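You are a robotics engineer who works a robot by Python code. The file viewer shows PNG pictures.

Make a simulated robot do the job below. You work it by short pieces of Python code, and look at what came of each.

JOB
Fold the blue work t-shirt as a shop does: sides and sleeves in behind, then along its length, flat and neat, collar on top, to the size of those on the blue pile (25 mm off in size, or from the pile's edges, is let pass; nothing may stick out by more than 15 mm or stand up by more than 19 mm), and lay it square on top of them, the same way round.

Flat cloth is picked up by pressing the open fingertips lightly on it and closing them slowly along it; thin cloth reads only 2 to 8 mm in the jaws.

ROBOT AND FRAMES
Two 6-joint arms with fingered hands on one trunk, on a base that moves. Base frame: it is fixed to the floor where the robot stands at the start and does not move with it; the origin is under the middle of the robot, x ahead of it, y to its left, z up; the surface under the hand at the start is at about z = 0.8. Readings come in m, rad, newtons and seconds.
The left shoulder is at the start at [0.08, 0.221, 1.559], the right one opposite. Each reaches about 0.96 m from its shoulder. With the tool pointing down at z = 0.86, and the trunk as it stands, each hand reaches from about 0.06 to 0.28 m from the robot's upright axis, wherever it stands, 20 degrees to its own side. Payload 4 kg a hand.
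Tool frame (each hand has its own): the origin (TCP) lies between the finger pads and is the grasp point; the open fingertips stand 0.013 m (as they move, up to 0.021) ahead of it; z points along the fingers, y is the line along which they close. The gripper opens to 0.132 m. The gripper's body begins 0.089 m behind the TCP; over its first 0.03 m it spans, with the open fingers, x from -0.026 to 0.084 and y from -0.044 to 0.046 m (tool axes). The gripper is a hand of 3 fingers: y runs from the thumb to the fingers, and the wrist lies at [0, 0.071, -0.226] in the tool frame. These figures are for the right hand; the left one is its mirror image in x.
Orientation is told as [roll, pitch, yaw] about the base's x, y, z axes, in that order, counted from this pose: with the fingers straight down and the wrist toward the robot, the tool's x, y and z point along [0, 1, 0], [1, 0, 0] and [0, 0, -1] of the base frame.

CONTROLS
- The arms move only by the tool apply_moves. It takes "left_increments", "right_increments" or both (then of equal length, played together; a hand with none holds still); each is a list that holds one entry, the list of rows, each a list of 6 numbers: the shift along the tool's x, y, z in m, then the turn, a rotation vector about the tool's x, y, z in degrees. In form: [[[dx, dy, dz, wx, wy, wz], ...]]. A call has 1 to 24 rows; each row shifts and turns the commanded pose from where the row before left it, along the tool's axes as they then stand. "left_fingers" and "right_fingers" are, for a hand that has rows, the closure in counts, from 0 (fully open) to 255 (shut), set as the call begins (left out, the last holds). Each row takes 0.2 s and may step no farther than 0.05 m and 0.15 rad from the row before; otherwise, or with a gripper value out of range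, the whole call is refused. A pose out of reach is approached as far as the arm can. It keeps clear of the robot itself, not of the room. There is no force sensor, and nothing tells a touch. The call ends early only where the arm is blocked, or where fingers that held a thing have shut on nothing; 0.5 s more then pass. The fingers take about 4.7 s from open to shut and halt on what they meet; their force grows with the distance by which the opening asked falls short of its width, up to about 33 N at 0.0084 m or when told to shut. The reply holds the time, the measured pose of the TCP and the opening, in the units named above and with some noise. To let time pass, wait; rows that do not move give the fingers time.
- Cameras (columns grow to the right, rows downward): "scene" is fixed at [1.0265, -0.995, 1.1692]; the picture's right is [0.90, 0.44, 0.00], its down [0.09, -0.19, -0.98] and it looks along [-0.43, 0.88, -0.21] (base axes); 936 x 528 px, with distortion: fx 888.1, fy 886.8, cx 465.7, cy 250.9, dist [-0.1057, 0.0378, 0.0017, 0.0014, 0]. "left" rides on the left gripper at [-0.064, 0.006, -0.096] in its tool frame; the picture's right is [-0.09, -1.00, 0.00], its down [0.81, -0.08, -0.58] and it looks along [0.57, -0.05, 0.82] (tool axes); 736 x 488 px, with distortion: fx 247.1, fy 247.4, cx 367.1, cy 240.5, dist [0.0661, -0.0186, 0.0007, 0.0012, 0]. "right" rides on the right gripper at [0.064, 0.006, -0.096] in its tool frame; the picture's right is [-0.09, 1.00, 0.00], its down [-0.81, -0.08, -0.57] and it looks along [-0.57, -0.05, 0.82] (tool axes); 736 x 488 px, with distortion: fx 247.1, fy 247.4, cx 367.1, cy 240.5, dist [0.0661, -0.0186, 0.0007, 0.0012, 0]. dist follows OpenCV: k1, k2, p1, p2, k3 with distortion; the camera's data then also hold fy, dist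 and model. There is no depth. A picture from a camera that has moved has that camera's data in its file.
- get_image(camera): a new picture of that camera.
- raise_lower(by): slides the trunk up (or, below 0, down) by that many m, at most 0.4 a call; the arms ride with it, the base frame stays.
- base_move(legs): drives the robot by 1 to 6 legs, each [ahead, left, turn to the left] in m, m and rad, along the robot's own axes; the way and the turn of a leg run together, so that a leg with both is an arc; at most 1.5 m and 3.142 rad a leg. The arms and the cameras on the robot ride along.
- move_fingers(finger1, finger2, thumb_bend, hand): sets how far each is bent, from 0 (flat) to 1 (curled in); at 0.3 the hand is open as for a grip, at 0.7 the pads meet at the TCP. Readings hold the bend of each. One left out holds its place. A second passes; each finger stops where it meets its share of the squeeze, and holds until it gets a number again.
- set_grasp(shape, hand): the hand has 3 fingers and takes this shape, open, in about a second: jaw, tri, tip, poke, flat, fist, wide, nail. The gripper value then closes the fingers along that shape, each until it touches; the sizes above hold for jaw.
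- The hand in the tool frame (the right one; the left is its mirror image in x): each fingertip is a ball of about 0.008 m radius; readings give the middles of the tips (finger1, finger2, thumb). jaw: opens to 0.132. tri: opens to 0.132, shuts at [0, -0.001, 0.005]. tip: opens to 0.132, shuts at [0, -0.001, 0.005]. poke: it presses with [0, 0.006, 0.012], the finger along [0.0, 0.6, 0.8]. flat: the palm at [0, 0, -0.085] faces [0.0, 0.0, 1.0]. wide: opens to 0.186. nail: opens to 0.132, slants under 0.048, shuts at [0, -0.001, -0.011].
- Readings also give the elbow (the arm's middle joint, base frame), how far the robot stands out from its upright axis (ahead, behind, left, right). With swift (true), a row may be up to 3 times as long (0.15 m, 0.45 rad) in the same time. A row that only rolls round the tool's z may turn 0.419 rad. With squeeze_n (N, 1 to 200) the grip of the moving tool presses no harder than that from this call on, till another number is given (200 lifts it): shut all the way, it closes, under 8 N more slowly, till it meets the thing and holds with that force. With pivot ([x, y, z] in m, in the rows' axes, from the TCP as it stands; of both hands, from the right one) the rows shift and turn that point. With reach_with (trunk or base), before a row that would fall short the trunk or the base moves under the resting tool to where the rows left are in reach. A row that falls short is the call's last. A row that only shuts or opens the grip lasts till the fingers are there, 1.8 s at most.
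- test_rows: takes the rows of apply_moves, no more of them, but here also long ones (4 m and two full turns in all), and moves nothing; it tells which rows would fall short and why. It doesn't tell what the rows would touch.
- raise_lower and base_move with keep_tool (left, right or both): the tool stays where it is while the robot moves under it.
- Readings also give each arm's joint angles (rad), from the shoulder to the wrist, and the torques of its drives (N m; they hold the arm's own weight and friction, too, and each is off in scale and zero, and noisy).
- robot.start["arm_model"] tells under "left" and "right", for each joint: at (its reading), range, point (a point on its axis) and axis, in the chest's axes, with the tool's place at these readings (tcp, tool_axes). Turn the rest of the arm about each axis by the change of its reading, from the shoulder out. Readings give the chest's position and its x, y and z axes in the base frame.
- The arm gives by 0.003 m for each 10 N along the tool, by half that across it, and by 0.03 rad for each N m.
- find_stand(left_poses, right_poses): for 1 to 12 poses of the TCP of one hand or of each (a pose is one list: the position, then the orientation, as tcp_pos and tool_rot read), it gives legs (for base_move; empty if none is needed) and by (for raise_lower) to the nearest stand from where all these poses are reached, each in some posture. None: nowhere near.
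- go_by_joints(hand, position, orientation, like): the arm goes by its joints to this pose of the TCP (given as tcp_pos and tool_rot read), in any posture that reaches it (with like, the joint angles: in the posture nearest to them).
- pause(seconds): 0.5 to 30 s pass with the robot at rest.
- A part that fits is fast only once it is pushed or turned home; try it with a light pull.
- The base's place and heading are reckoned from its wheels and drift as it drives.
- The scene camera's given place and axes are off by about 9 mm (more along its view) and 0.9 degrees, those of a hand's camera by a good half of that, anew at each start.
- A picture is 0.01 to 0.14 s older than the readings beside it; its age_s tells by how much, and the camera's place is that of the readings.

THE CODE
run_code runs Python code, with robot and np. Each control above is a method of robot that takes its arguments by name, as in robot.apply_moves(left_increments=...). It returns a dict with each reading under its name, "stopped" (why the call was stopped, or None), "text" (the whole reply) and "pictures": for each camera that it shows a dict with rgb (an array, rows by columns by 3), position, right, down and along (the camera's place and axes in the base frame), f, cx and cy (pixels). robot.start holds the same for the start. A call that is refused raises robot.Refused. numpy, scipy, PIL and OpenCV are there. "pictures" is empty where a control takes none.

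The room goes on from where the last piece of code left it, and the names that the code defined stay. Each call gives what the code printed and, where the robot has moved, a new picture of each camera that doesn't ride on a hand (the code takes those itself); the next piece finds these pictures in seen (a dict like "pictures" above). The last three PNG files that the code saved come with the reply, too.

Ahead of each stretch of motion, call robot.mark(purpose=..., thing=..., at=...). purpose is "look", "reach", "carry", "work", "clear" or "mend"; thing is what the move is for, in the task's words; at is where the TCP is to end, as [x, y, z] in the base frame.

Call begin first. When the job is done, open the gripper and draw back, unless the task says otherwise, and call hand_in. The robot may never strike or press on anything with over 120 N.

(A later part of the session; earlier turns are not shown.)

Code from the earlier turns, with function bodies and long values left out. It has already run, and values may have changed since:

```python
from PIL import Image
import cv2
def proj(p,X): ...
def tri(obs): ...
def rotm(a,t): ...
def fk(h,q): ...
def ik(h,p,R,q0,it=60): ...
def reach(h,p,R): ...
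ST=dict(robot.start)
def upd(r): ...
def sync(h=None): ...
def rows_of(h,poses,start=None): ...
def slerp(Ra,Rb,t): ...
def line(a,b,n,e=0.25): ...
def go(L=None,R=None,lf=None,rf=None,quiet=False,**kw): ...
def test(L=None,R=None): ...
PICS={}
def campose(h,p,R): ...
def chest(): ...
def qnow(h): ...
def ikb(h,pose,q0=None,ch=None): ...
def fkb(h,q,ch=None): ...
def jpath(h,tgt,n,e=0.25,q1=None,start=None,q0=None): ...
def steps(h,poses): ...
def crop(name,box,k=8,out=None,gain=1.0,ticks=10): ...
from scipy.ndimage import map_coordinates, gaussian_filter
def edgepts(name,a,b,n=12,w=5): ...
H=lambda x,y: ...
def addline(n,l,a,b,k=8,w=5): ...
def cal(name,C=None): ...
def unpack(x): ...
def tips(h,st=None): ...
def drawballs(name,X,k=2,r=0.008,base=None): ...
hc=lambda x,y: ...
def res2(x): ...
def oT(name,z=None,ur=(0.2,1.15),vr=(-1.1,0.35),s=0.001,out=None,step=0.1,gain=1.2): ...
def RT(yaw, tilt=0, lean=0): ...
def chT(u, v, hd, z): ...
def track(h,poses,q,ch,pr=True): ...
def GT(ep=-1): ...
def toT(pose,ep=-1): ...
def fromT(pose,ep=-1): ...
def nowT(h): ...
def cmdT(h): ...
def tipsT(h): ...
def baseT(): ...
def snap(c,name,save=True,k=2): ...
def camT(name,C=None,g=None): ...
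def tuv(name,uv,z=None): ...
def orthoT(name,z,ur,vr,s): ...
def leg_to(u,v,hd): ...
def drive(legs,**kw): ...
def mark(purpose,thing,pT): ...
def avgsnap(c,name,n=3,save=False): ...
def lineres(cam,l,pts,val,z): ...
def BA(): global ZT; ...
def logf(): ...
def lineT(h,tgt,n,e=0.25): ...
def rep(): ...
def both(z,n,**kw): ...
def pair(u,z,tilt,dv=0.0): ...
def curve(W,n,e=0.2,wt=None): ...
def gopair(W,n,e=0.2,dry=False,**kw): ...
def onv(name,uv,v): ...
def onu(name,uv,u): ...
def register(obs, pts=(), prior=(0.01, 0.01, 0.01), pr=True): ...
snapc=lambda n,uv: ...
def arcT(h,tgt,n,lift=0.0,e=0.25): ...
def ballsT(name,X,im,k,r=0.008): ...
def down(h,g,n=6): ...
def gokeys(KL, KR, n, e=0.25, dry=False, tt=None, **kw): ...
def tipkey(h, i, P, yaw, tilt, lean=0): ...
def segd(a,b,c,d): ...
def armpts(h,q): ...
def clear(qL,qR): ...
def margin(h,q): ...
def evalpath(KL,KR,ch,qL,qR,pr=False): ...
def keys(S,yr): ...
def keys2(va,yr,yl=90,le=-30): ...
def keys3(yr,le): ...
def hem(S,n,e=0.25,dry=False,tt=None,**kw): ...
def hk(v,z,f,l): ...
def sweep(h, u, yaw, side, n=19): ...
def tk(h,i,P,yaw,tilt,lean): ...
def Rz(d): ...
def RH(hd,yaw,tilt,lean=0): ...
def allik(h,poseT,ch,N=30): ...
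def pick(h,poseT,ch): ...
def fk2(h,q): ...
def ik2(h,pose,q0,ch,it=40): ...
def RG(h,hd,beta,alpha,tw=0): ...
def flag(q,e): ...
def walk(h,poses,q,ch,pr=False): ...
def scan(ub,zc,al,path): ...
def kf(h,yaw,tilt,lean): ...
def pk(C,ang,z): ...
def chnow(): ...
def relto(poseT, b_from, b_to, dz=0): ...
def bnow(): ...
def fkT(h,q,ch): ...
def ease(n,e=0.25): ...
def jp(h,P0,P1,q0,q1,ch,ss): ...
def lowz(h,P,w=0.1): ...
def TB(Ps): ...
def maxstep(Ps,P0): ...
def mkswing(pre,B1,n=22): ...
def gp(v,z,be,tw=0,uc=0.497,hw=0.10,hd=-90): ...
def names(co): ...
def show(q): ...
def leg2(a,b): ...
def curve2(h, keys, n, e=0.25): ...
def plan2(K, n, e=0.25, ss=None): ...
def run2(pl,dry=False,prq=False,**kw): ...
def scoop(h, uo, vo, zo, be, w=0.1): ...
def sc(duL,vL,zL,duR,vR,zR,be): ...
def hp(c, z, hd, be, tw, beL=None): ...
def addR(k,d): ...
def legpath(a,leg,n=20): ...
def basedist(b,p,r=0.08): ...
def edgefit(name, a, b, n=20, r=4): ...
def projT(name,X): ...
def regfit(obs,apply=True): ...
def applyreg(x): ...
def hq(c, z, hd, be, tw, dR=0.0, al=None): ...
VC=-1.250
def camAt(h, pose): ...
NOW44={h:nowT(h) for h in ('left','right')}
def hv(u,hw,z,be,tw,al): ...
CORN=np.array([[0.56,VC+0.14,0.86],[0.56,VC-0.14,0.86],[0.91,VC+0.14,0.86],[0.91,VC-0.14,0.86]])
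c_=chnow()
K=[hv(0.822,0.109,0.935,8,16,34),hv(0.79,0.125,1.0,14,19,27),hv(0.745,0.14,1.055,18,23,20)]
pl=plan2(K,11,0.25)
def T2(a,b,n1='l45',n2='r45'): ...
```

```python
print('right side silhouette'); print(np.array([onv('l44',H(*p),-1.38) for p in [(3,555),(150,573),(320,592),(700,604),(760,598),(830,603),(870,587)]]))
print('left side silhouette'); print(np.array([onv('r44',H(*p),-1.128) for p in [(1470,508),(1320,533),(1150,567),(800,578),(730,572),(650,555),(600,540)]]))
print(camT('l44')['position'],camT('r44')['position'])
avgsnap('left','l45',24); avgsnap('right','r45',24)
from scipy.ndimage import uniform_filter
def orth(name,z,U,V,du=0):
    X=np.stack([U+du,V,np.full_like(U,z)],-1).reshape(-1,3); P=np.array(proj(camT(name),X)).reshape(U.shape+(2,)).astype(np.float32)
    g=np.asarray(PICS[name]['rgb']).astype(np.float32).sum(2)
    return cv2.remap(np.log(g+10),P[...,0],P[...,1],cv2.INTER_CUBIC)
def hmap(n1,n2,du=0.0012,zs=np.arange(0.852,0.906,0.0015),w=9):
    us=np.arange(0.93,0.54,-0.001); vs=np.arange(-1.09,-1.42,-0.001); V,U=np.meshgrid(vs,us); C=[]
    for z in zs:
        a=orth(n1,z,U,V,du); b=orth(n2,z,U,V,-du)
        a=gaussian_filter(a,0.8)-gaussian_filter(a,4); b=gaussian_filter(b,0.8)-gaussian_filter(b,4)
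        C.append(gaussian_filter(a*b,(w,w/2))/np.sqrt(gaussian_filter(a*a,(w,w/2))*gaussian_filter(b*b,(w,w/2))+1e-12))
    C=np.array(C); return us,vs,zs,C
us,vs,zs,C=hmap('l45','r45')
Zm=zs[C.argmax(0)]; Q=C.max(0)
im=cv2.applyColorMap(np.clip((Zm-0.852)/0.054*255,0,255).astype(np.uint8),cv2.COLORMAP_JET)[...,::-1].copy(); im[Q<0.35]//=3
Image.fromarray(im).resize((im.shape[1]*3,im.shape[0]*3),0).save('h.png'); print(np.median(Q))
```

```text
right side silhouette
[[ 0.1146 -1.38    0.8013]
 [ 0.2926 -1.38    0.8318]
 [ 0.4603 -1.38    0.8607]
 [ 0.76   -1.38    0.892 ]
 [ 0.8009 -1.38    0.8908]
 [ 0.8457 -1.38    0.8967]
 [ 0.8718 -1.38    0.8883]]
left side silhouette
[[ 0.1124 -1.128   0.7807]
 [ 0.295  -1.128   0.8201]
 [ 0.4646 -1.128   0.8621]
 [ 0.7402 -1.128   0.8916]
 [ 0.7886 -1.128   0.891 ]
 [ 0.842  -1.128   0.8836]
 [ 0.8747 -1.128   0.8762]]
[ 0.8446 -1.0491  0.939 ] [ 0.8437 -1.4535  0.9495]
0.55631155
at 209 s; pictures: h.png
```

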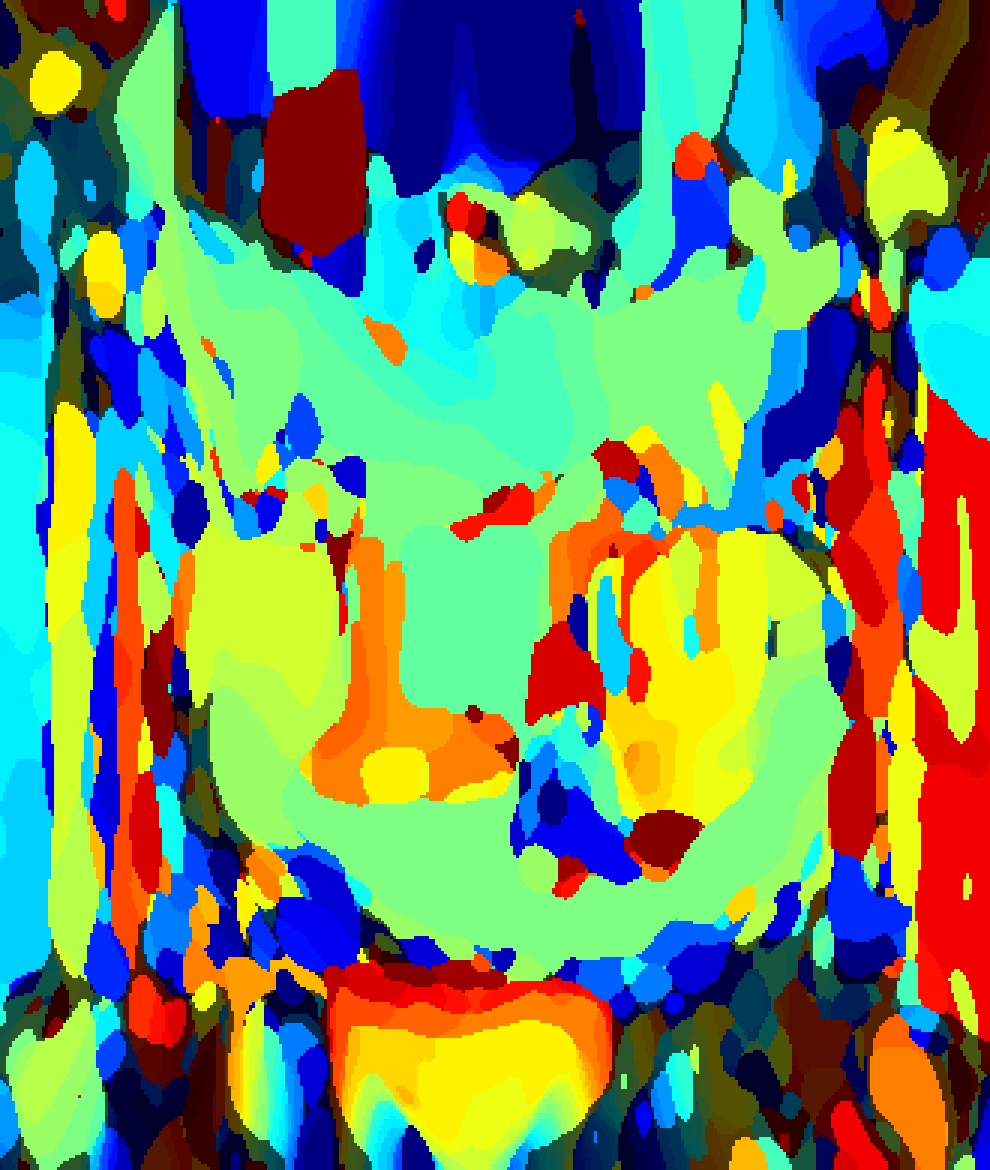

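```python
def fk_(h,u,v,z,be,w=0.04,ln=3,yaw=None):
    # pose with the nearer (lower) fingertip's height z; u,v is the middle between the two fingertips
    s=1 if h=='right' else -1
    R=RT((270 if h=='right' else 90) if yaw is None else yaw,be,s*ln); m=R@np.array([0,w/2+0.008,0.005])
    low=min((R@np.array([x,w/2+0.008,0.005]))[2] for x in (-0.012,0.012))
    return (np.array([u-m[0],v-m[1],z-low]),R)
def sk(uL,vL,uR,vR,z,be,**k): return {'left':fk_('left',uL,vL,z,be,**k),'right':fk_('right',uR,vR,z,be,**k)}
mid={'left':(np.array([0.665,-1.135,1.0]),RG('left',0,12,10,55)),'right':(np.array([0.67,-1.375,1.0]),RG('right',0,12,10,55))}
KA=[mid,sk(0.595,-1.134,0.603,-1.386,0.935,4),sk(0.588,-1.135,0.597,-1.385,0.902,3),sk(0.588,-1.135,0.597,-1.385,0.880,3)]
plA=plan2(KA,18,0.3)
run2(plA,dry=True,prq=True)
KB=[sk(0.65,-1.136,0.655,-1.384,0.880,4),sk(0.72,-1.137,0.72,-1.382,0.880,8),sk(0.78,-1.138,0.78,-1.379,0.880,14),sk(0.84,-1.136,0.84,-1.378,0.880,21),sk(0.87,-1.134,0.87,-1.378,0.880,26)]
c_=chnow(); q={h:ik2(h,KA[-1][h],np.array([0,0.2,1.8,0.6,-1.7,1.7]),c_)[0] for h in ('left','right')}
for k in KB:
    o=[]
    for h in q: q[h],e=ik2(h,k[h],q[h],c_); o.append(flag(q[h],e))
    print(o, (k['right'][0]+k['right'][1]@np.array([0,-0.029,0.004])).round(3))
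```

```text
steps [(0.02, 0.105), (0.02, 0.105)]
[ 0.742 -1.111  1.053]  0.05  0.59  1.73  0.56 -1.46  2.90   | [ 0.742 -1.389  1.053]  0.01  0.59  1.72  0.54 -1.44  2.92  
[ 0.736 -1.113  1.049]  0.05  0.58  1.73  0.57 -1.47  2.87   | [ 0.737 -1.389  1.049]  0.01  0.59  1.72  0.55 -1.46  2.89  
[ 0.728 -1.115  1.044]  0.04  0.57  1.75  0.59 -1.50  2.83   | [ 0.729 -1.387  1.044]  0.00  0.58  1.73  0.57 -1.48  2.84  
[ 0.717 -1.118  1.037]  0.04  0.55  1.76  0.60 -1.54  2.77   | [ 0.719 -1.385  1.037] -0.00  0.56  1.75  0.59 -1.52  2.78  
[ 0.704 -1.122  1.028]  0.02  0.53  1.78  0.62 -1.58  2.70   | [ 0.707 -1.383  1.028] -0.01  0.54  1.76  0.60 -1.56  2.71  
[ 0.69  -1.127  1.019]  0.01  0.51  1.80  0.63 -1.63  2.63   | [ 0.694 -1.38   1.019] -0.02  0.52  1.78  0.62 -1.61  2.64  
[ 0.677 -1.131  1.009] -0.01  0.49  1.82  0.63 -1.67  2.56   | [ 0.682 -1.378  1.009] -0.04  0.50  1.79  0.62 -1.65  2.57  
[ 0.664 -1.135  0.999] -0.03  0.47  1.84  0.64 -1.71  2.49   | [ 0.669 -1.375  0.999] -0.05  0.48  1.81  0.63 -1.70  2.49  
[ 0.651 -1.14   0.991] -0.04  0.44  1.86  0.68 -1.75  2.42   | [ 0.656 -1.372  0.991] -0.06  0.46  1.82  0.67 -1.74  2.41  
[ 0.637 -1.146  0.982] -0.05  0.41  1.87  0.71 -1.79  2.34   | [ 0.643 -1.368  0.982] -0.06  0.43  1.84  0.71 -1.78  2.34  
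[ 0.623 -1.152  0.974] -0.06  0.39  1.89  0.75 -1.83  2.27   | [ 0.63  -1.365  0.974] -0.07  0.41  1.86  0.75 -1.82  2.26  
[ 0.611 -1.157  0.964] -0.07  0.36  1.90  0.77 -1.87  2.20   | [ 0.618 -1.362  0.964] -0.08  0.38  1.87  0.77 -1.86  2.18  
[ 0.6   -1.16   0.953] -0.08  0.34  1.90  0.79 -1.90  2.11   | [ 0.608 -1.359  0.953] -0.08  0.36  1.86  0.79 -1.90  2.10  
[ 0.593 -1.162  0.938] -0.09  0.32  1.89  0.80 -1.92  2.04   | [ 0.601 -1.358  0.938] -0.09  0.34  1.85  0.80 -1.92  2.02  
[ 0.588 -1.163  0.919] -0.09  0.29  1.87  0.79 -1.89  2.01   | [ 0.597 -1.357  0.919] -0.09  0.31  1.83  0.79 -1.89  1.99  
[ 0.588 -1.163  0.903] -0.09  0.27  1.84  0.78 -1.87  1.98   | [ 0.597 -1.357  0.903] -0.09  0.30  1.80  0.78 -1.86  1.97  
[ 0.588 -1.163  0.893] -0.09  0.26  1.82  0.78 -1.85  1.96   | [ 0.597 -1.357  0.893] -0.09  0.29  1.79  0.78 -1.84  1.95  
[ 0.588 -1.163  0.887] -0.09  0.25  1.82  0.77 -1.84  1.95   | [ 0.597 -1.357  0.887] -0.09  0.28  1.78  0.78 -1.83  1.94  
every row is in reach
left fingertips at the last pose, as now bent (base frame): [[0.858, -0.87, 0.879], [0.835, -0.876, 0.878], [0.888, -1.017, 0.888]]
right fingertips at the last pose, as now bent (base frame): [[0.963, -1.195, 0.878], [0.94, -1.202, 0.877], [0.909, -1.056, 0.887]]
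['-0.08  0.40  1.60  0.76 -1.78  1.88  ', '-0.08  0.42  1.57  0.76 -1.77  1.87  '] [ 0.655 -1.327  0.885]
['-0.07  0.54  1.36  0.74 -1.67  1.76  ', '-0.08  0.55  1.35  0.74 -1.66  1.76  '] [ 0.719 -1.325  0.886]
['-0.07  0.65  1.17  0.73 -1.53  1.63  ', '-0.08  0.66  1.16  0.73 -1.52  1.63  '] [ 0.779 -1.322  0.887]
['-0.06  0.77  0.94  0.74 -1.36  1.47  ', '-0.08  0.78  0.92  0.75 -1.35  1.46  '] [ 0.839 -1.321  0.888]
['-0.06  0.81  0.83  0.77 -1.25  1.36  ', '-0.08  0.83  0.81  0.77 -1.24  1.35  '] [ 0.868 -1.321  0.889]
at 209 s; pictures: scene
```

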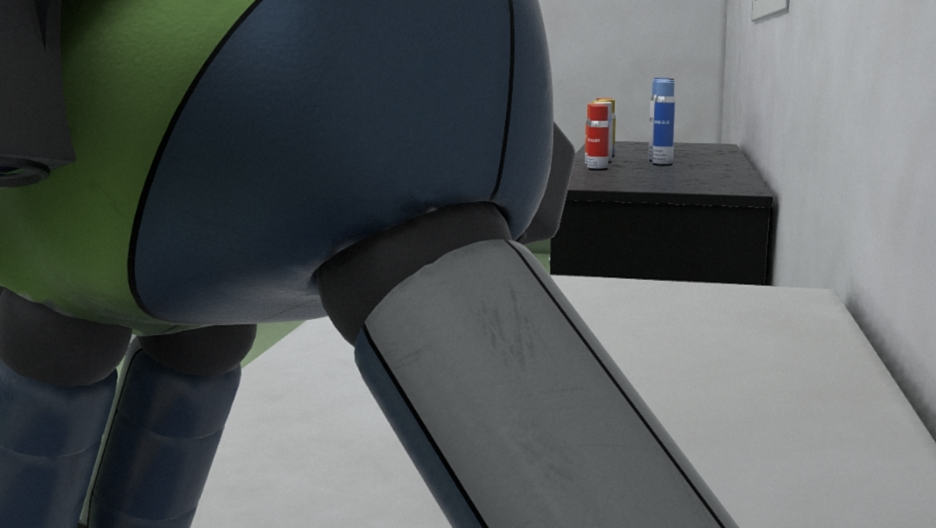

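```python
KA=[mid,sk(0.597,-1.134,0.605,-1.386,0.945,4),sk(0.588,-1.135,0.597,-1.385,0.912,3)]
plA=plan2(KA,17,0.25)
mark('reach','blue work t-shirt: smooth it on the pile',plA['left'][-1][0])
if run2(plA,lf=178,rf=178): pass
print(ST['stopped']); rep()
avgsnap('left','l46',8,True); avgsnap('right','r46',8,True)
```

```text
steps [(0.016, 0.102), (0.015, 0.102)]
every row is in reach
left fingertips at the last pose, as now bent (base frame): [[0.858, -0.87, 0.911], [0.835, -0.877, 0.91], [0.888, -1.017, 0.92]]
right fingertips at the last pose, as now bent (base frame): [[0.963, -1.196, 0.91], [0.94, -1.202, 0.909], [0.909, -1.056, 0.919]]
t 212.8 stopped None
None
left cmd [ 0.5877 -1.1627  0.9191] now [ 0.5867 -1.1621  0.9192] w 0.0382 tipz [0.9122 0.911  0.9171] bend [0.58, 0.58, 0.58] tq [-0.46, 11.42, -0.99, 5.44, 0.75, 0.44, 0.12]
right cmd [ 0.5967 -1.3573  0.9191] now [ 0.595  -1.3566  0.9201] w 0.0396 tipz [0.9146 0.913  0.9183] bend [0.58, 0.58, 0.58] tq [-1.06, 22.11, -0.69, 9.29, 0.47, 0.39, 0.05]
at 213 s; pictures: scene, l46.png, r46.png
```

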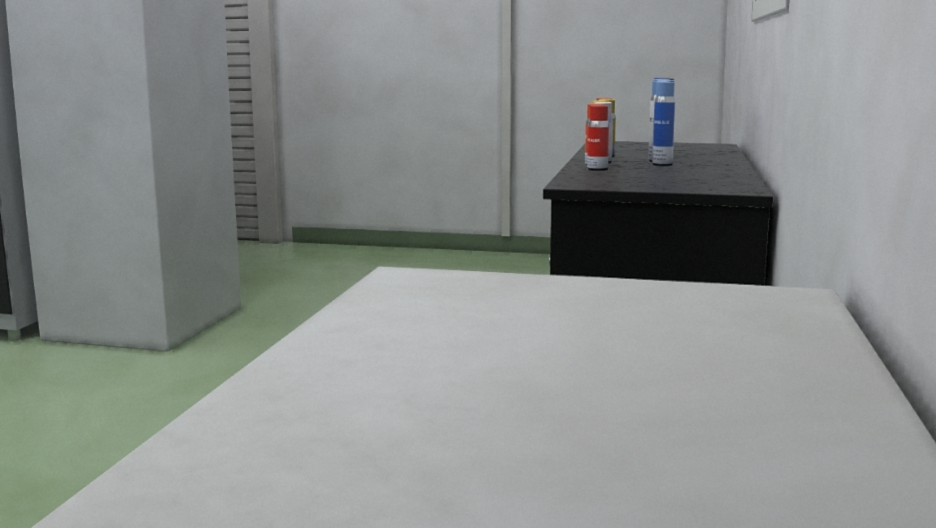

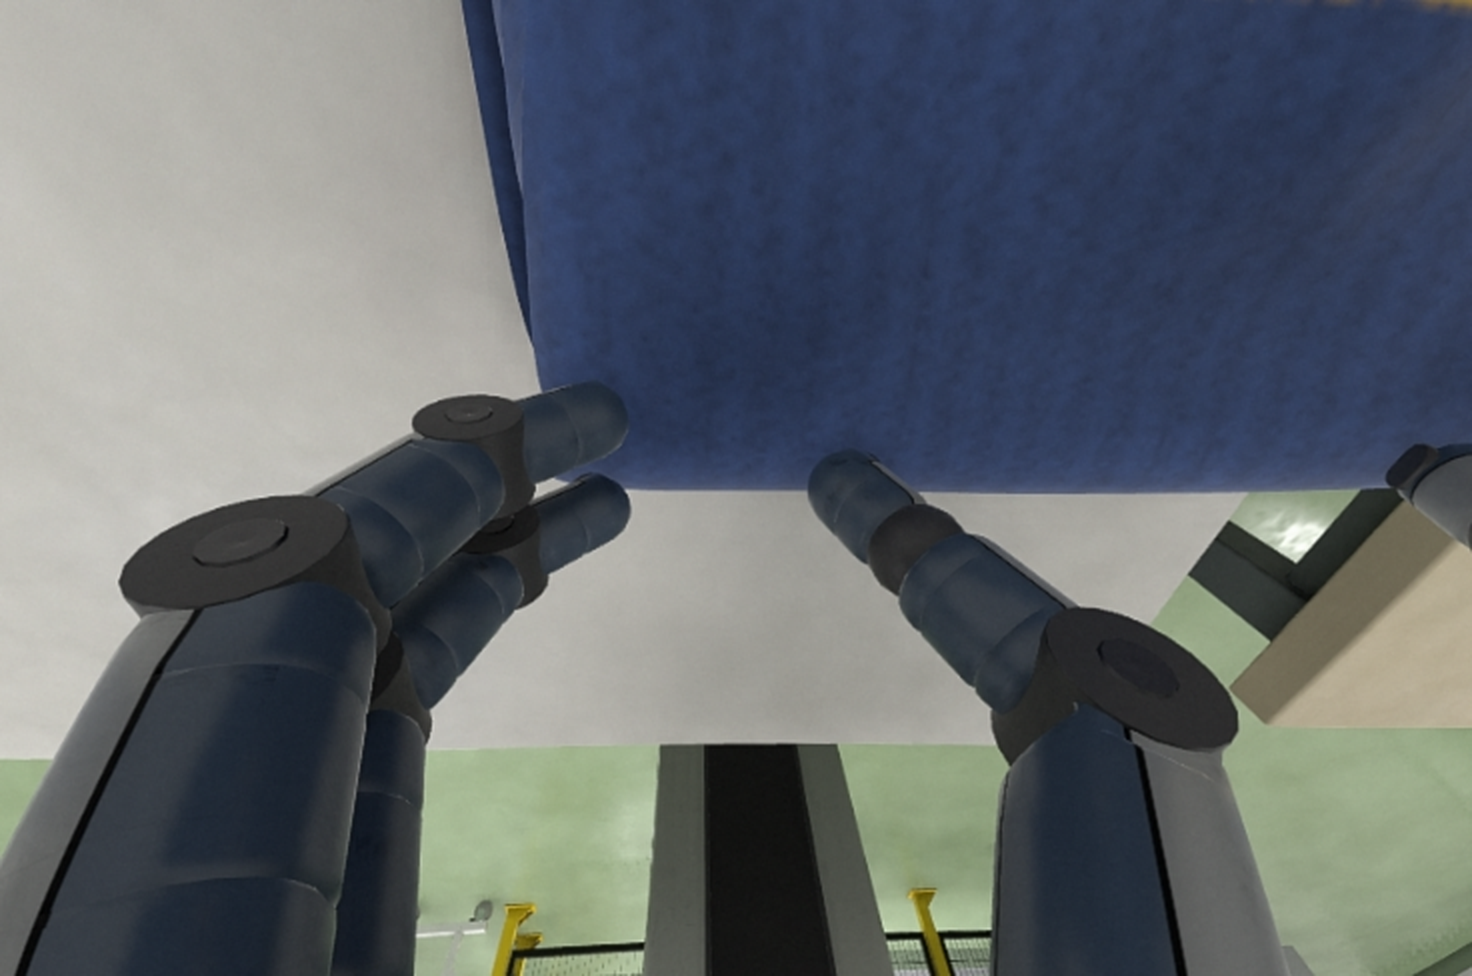

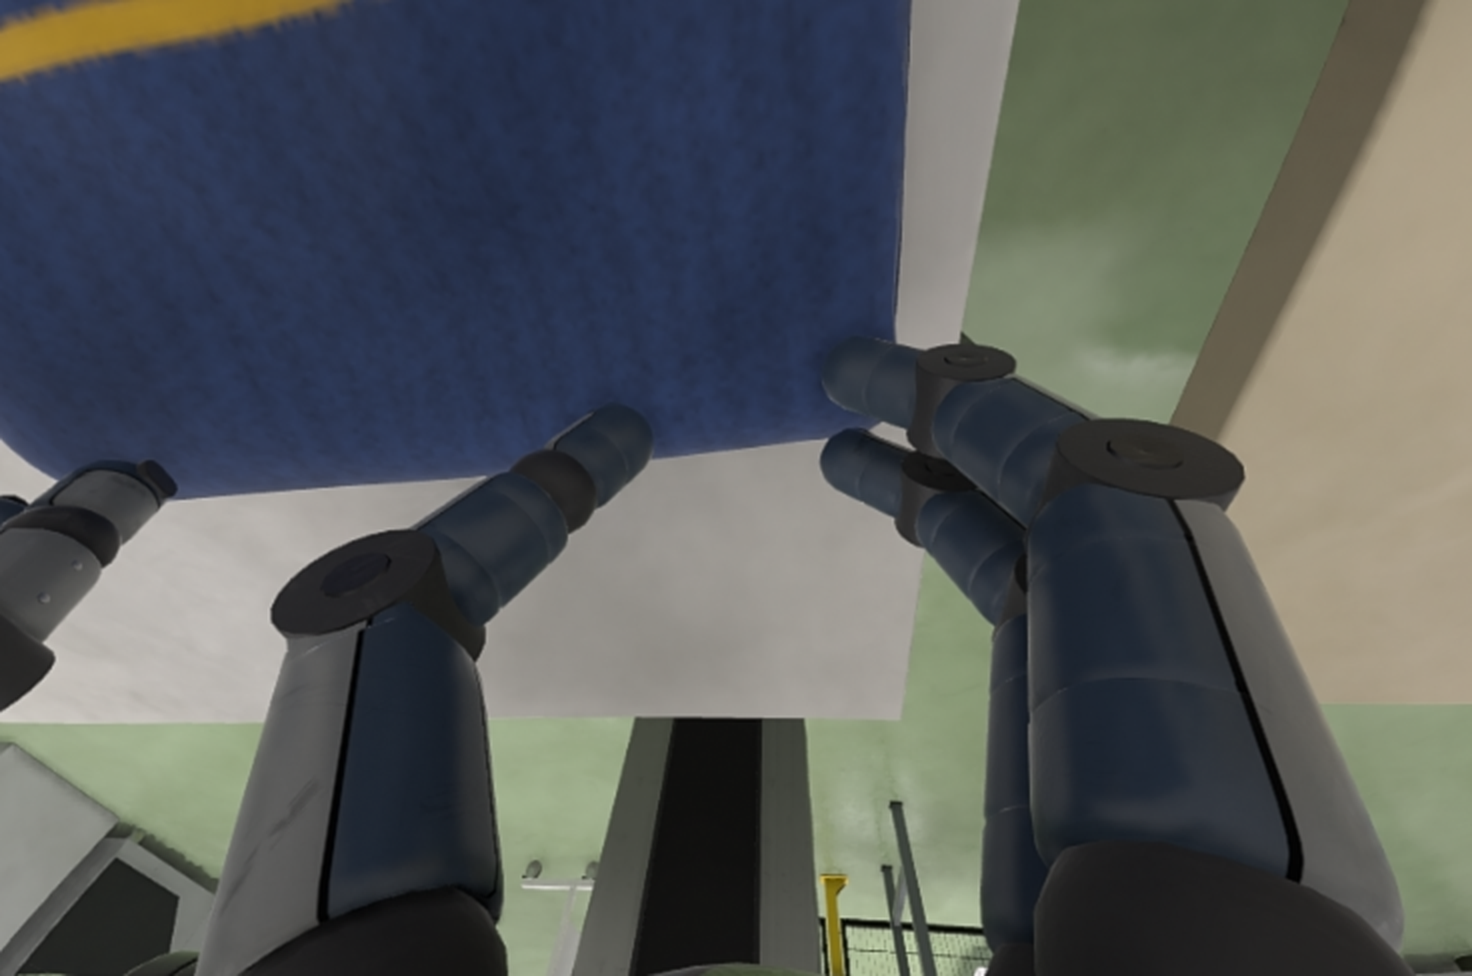

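```python
print('left edge',tuv('l46',[H(535,5),H(524,180),H(532,330),H(541,385)],0.884)[:,:2].round(4).tolist(),'hem half',tuv('l46',[H(493,5),H(512,150)],0.865)[:,:2].round(4).tolist(),'pile',tuv('l46',[H(463,5),H(510,270)],0.848)[:,:2].round(4).tolist())
print('right edge',tuv('r46',[H(910,5),H(903,150),H(895,330)],0.884)[:,:2].round(4).tolist())
for z in (0.875,0.885): print('fold',z,tuv('l46',[H(640,488),H(950,492),H(1350,490)],z)[:,:2].round(4).tolist(),tuv('r46',[H(180,498),H(480,477),H(820,438)],z)[:,:2].round(4).tolist())
print(tipsT('left'),tipsT('right'))
def hmap2(n1,n2,ur,vr,zs=np.arange(0.86,0.908,0.001),dus=(-0.002,-0.001,0,0.001,0.002),w=7):
    us=np.arange(ur[1],ur[0],-0.001); vs=np.arange(vr[1],vr[0],-0.001); V,U=np.meshgrid(vs,us); best=None
    for du in dus:
        C=[]
        for z in zs:
            a=orth(n1,z,U,V,du/2); b=orth(n2,z,U,V,-du/2)
            a=gaussian_filter(a,0.7)-gaussian_filter(a,3); b=gaussian_filter(b,0.7)-gaussian_filter(b,3)
            C.append(gaussian_filter(a*b,w)/np.sqrt(gaussian_filter(a*a,w)*gaussian_filter(b*b,w)+1e-12))
        C=np.array(C); s=np.percentile(C.max(0),70)
        if best is None or s>best[0]: best=(s,du,C)
    print('score',best[0],'du',best[1]); return us,vs,zs[best[2].argmax(0)],best[2].max(0)
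us,vs,Zm,Q=hmap2('l46','r46',(0.56,0.68),(-1.39,-1.12),dus=(-0.002,0,0.002,0.004))
def ptab(us,vs,Zm,Q,du=15,dv=20,qm=0.4):
    print('      ',' '.join('%5.2f'%v for v in vs[::dv]))
    for i in range(0,len(us),du): print('%.3f '%us[i],' '.join(('%5.0f'%((Zm[i,j]-0.854)*1000) if Q[i,j]>qm else '    .') for j in range(0,len(vs),dv)))
ptab(us,vs,Zm,Q)
```

```text
left edge [[0.6634, -1.1264], [0.6371, -1.1206], [0.6068, -1.1179], [0.5932, -1.1183]] hem half [[0.6659, -1.1136], [0.642, -1.1134]] pile [[0.6681, -1.102], [0.6134, -1.1031]]
right edge [[0.6665, -1.3937], [0.6438, -1.3947], [0.6049, -1.3966]]
fold 0.875 [[0.5576, -1.1413], [0.5602, -1.2414], [0.5667, -1.3742]] [[0.5582, -1.1438], [0.5608, -1.2587], [0.5692, -1.378]]
fold 0.885 [[0.5639, -1.1424], [0.5664, -1.235], [0.5724, -1.3577]] [[0.5643, -1.1593], [0.5668, -1.2661], [0.5745, -1.3772]]
[[ 0.5993 -1.1345  0.9122]
 [ 0.5753 -1.1344  0.911 ]
 [ 0.5871 -1.1915  0.9171]] [[ 0.6075 -1.3841  0.9146]
 [ 0.5833 -1.3836  0.913 ]
 [ 0.5955 -1.3277  0.9183]]
score 0.4443389 du 0
       -1.12 -1.14 -1.16 -1.18 -1.20 -1.22 -1.24 -1.26 -1.28 -1.30 -1.32 -1.34 -1.36 -1.38
0.680      .     .     .     .     .     .     .     .    28     .     .     .     .     .
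0.665      .     .     .     .     .     .     .     .    28     .     .     .     .     .
0.650      .     .     .     .     .     .     6     .    29     .     .     .     .     .
0.635      .     .     .     7     7    25    25    26    26    26     .     .     .     .
0.620      .     .     .     .    30    27    25    25    25    25    26     .     .     .
0.605      .     .     .    36    34     .    27    27    26    18     .     .     .     .
0.590      .     .     .     .     .     .    46    45     .     .     .     .     .     .
0.575      .     .    32    28     .     .    24    37     .     .    19    30    21     .
at 213 s; pictures: none, as the robot has not moved
```

```python
mark('work','blue work t-shirt: smooth it on the pile',sk(0.72,-1.138,0.72,-1.381,0.880,8)['left'][0])
pl1=plan2([sk(0.586,-1.135,0.595,-1.385,0.878,2,w=0.039,ln=2)],5,0.4)
if run2(pl1):
    rep()
    pl2=plan2([sk(0.60,-1.135,0.608,-1.385,0.8805,2,w=0.039,ln=2),sk(0.66,-1.138,0.663,-1.383,0.8805,4,w=0.039,ln=2),sk(0.735,-1.139,0.735,-1.380,0.8805,9,w=0.039,ln=1)],11,0.25)
    run2(pl2)
print(ST['stopped']); rep()
avgsnap('left','l47',8,True); avgsnap('right','r47',8,True)
```

```text
steps [(0.01, 0.007), (0.01, 0.007)]
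every row is in reach
left fingertips at the last pose, as now bent (base frame): [[0.869, -0.914, 0.878], [0.846, -0.921, 0.877], [0.873, -0.972, 0.882]]
right fingertips at the last pose, as now bent (base frame): [[0.948, -1.152, 0.879], [0.925, -1.158, 0.878], [0.921, -1.101, 0.882]]
t 215.2 stopped None
left cmd [ 0.5858 -1.1623  0.8844] now [ 0.585  -1.1621  0.8858] w 0.0392 tipz [0.8803 0.8786 0.8831] bend [0.58, 0.58, 0.58] tq [0.1, 10.08, -1.26, 5.25, 0.7, -0.07, 0.06]
right cmd [ 0.5948 -1.3577  0.8844] now [ 0.5944 -1.3573  0.885 ] w 0.0397 tipz [0.8798 0.878  0.8826] bend [0.58, 0.57, 0.58] tq [-1.04, 22.47, -1.0, 9.28, 0.27, 0.24, -0.1]
steps [(0.017, 0.019), (0.016, 0.019)]
every row is in reach
left fingertips at the last pose, as now bent (base frame): [[1.013, -0.876, 0.885], [0.99, -0.883, 0.881], [1.017, -0.934, 0.885]]
right fingertips at the last pose, as now bent (base frame): [[1.081, -1.108, 0.885], [1.059, -1.116, 0.88], [1.053, -1.057, 0.885]]
t 218.0 stopped None
None
left cmd [ 0.7341 -1.1664  0.8878] now [ 0.7327 -1.1663  0.8888] w 0.0406 tipz [0.8852 0.8808 0.8857] bend [0.58, 0.58, 0.58] tq [-0.04, 15.68, -0.94, 6.25, 0.72, 0.42, -0.02]
right cmd [ 0.7341 -1.3526  0.8878] now [ 0.7334 -1.3522  0.8881] w 0.0407 tipz [0.8849 0.8804 0.8853] bend [0.58, 0.58, 0.57] tq [-0.45, 29.19, -0.62, 11.59, 0.19, 0.79, -0.19]
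at 218 s; pictures: scene, l47.png, r47.png
```

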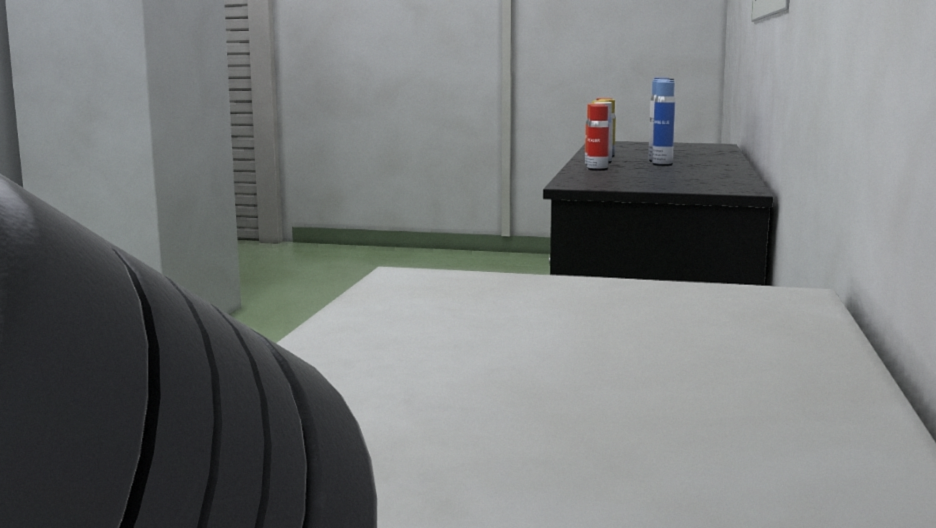

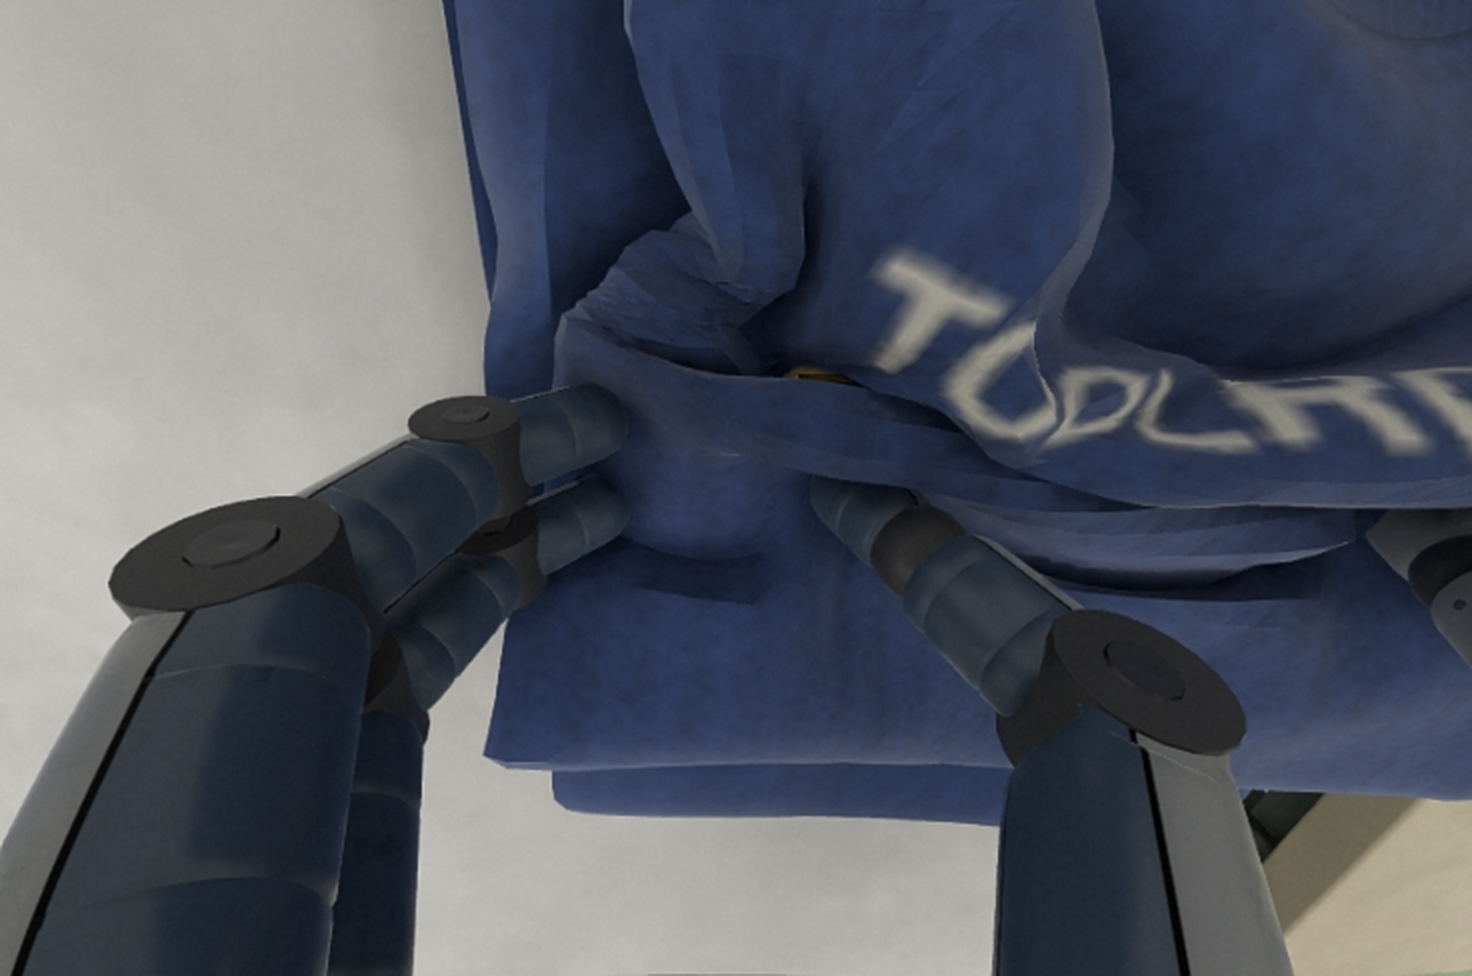

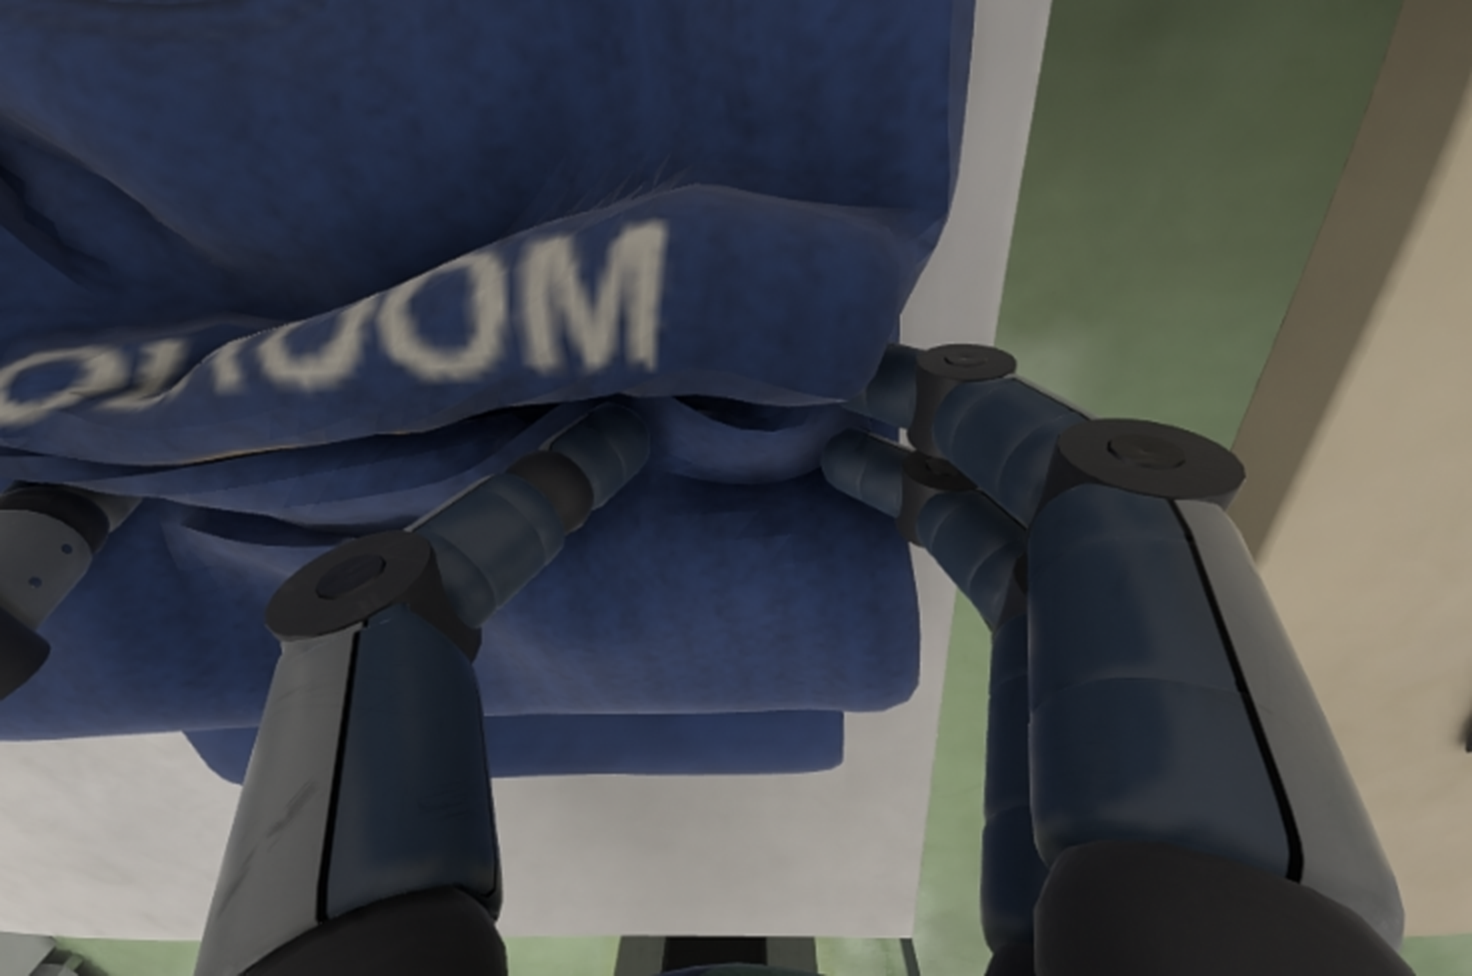

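```python
for z in (0.868,0.878):
    print('fold',z,tuv('l47',[H(490,760),H(700,764),H(1000,768),H(1400,798)],z)[:,:2].round(4).tolist(),tuv('r47',[H(20,738),H(550,712),H(880,708)],z)[:,:2].round(4).tolist())
print('pile edge',tuv('l47',[H(600,812),H(950,823)],0.848)[:,:2].round(4).tolist(),tuv('r47',[H(550,775),H(820,770)],0.848)[:,:2].round(4).tolist())
print('collar band',tuv('l47',[H(1430,38)],0.875),tuv('r47',[H(120,30)],0.875))
print('R of print',T2((1330,410),(115,375),'l47','r47'),'O',T2((1450,400),(215,360),'l47','r47'))
oT('l47',0.878,(0.53,0.85),(-1.42,-1.08),0.0003,out='o1.png',step=0.02,gain=1.7)
oT('r47',0.878,(0.53,0.85),(-1.42,-1.08),0.0003,out='o2.png',step=0.02,gain=2.0)
```

```text
fold 0.868 [[0.6175, -1.099], [0.6164, -1.1683], [0.6198, -1.2728], [0.6126, -1.4234]] [[0.6218, -1.0645], [0.6227, -1.2724], [0.6194, -1.3915]]
fold 0.878 [[0.6315, -1.1046], [0.6305, -1.1679], [0.6336, -1.2633], [0.6271, -1.4007]] [[0.634, -1.0881], [0.6349, -1.2792], [0.6318, -1.3888]]
pile edge [[0.5579, -1.1288], [0.5557, -1.2804]] [[0.5577, -1.2486], [0.5562, -1.3719]]
collar band [[ 0.8179 -1.2819  0.875 ]] [[ 0.8149 -1.2449  0.875 ]]
R of print ([0.7615, -1.2535, 0.913], 0.8) O ([0.7634, -1.2708, 0.9127], 1.5)
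at 218 s; pictures: o1.png, o2.png
```

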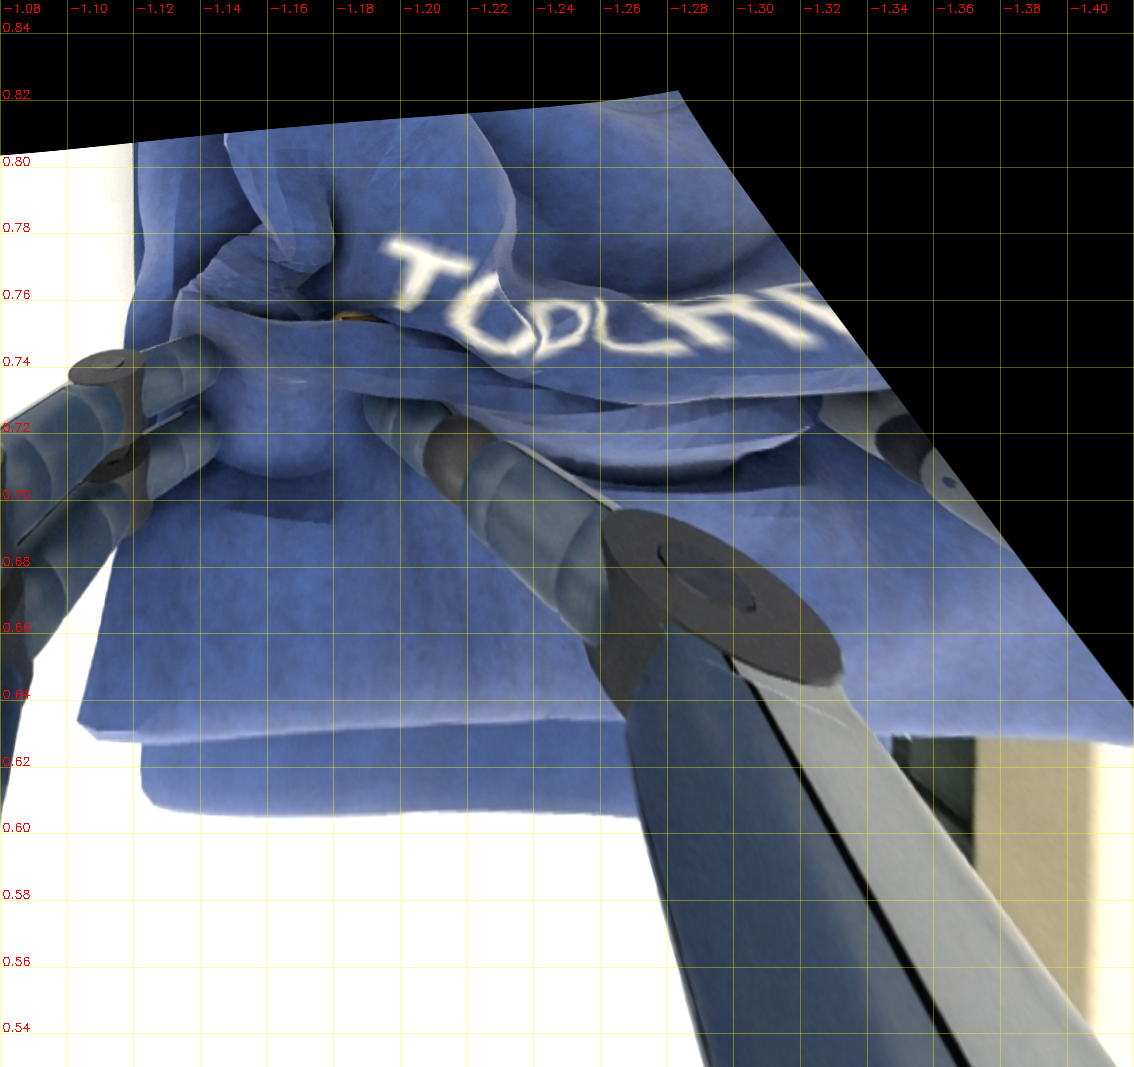

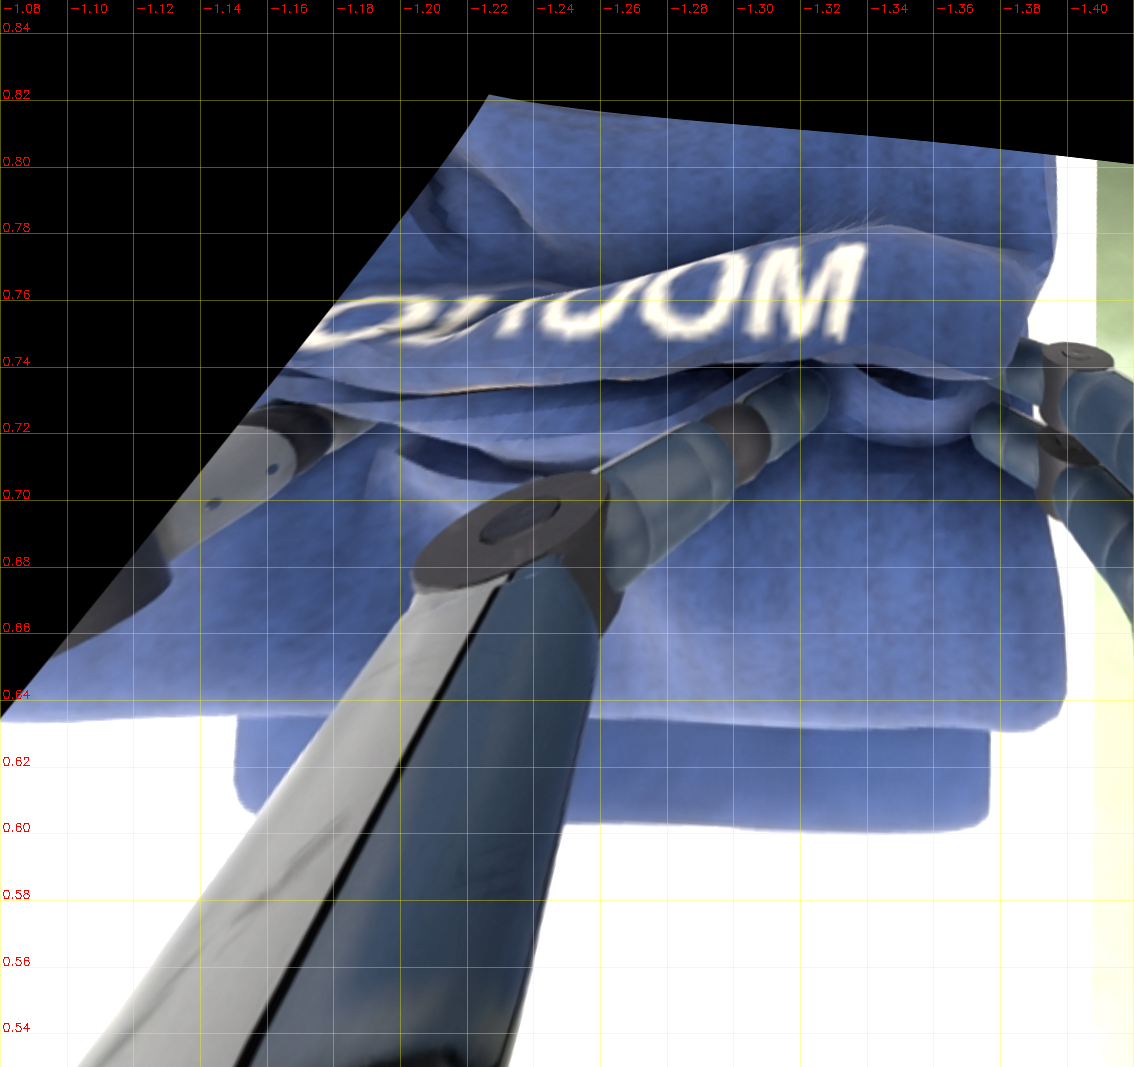

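```python
mark('mend','blue work t-shirt: draw the pleats out again',sk(0.586,-1.135,0.595,-1.385,0.878,2)['left'][0])
pl=plan2([sk(0.725,-1.139,0.725,-1.380,0.8785,7,w=0.04,ln=0),sk(0.655,-1.137,0.659,-1.383,0.878,3,w=0.04,ln=0)],9,0.25)
run2(pl)
print(ST['stopped']); rep()
avgsnap('left','l48',6,True); avgsnap('right','r48',6,True)
```

```text
steps [(0.012, 0.027), (0.012, 0.027)]
every row is in reach
left fingertips at the last pose, as now bent (base frame): [[0.935, -0.897, 0.88], [0.912, -0.904, 0.878], [0.94, -0.955, 0.88]]
right fingertips at the last pose, as now bent (base frame): [[1.009, -1.132, 0.88], [0.986, -1.139, 0.877], [0.981, -1.081, 0.88]]
t 220.4 stopped None
None
left cmd [ 0.6547 -1.165   0.8836] now [ 0.6533 -1.1647  0.8842] w 0.0409 tipz [0.8798 0.8778 0.8805] bend [0.58, 0.58, 0.57] tq [0.49, 13.28, -0.89, 5.35, 0.61, -0.2, 0.17]
right cmd [ 0.6587 -1.355   0.8836] now [ 0.6578 -1.3547  0.8839] w 0.0403 tipz [0.8799 0.8795 0.8805] bend [0.58, 0.58, 0.58] tq [0.44, 25.05, -1.01, 9.18, 0.32, -0.36, 0.0]
at 221 s; pictures: scene, l48.png, r48.png
```

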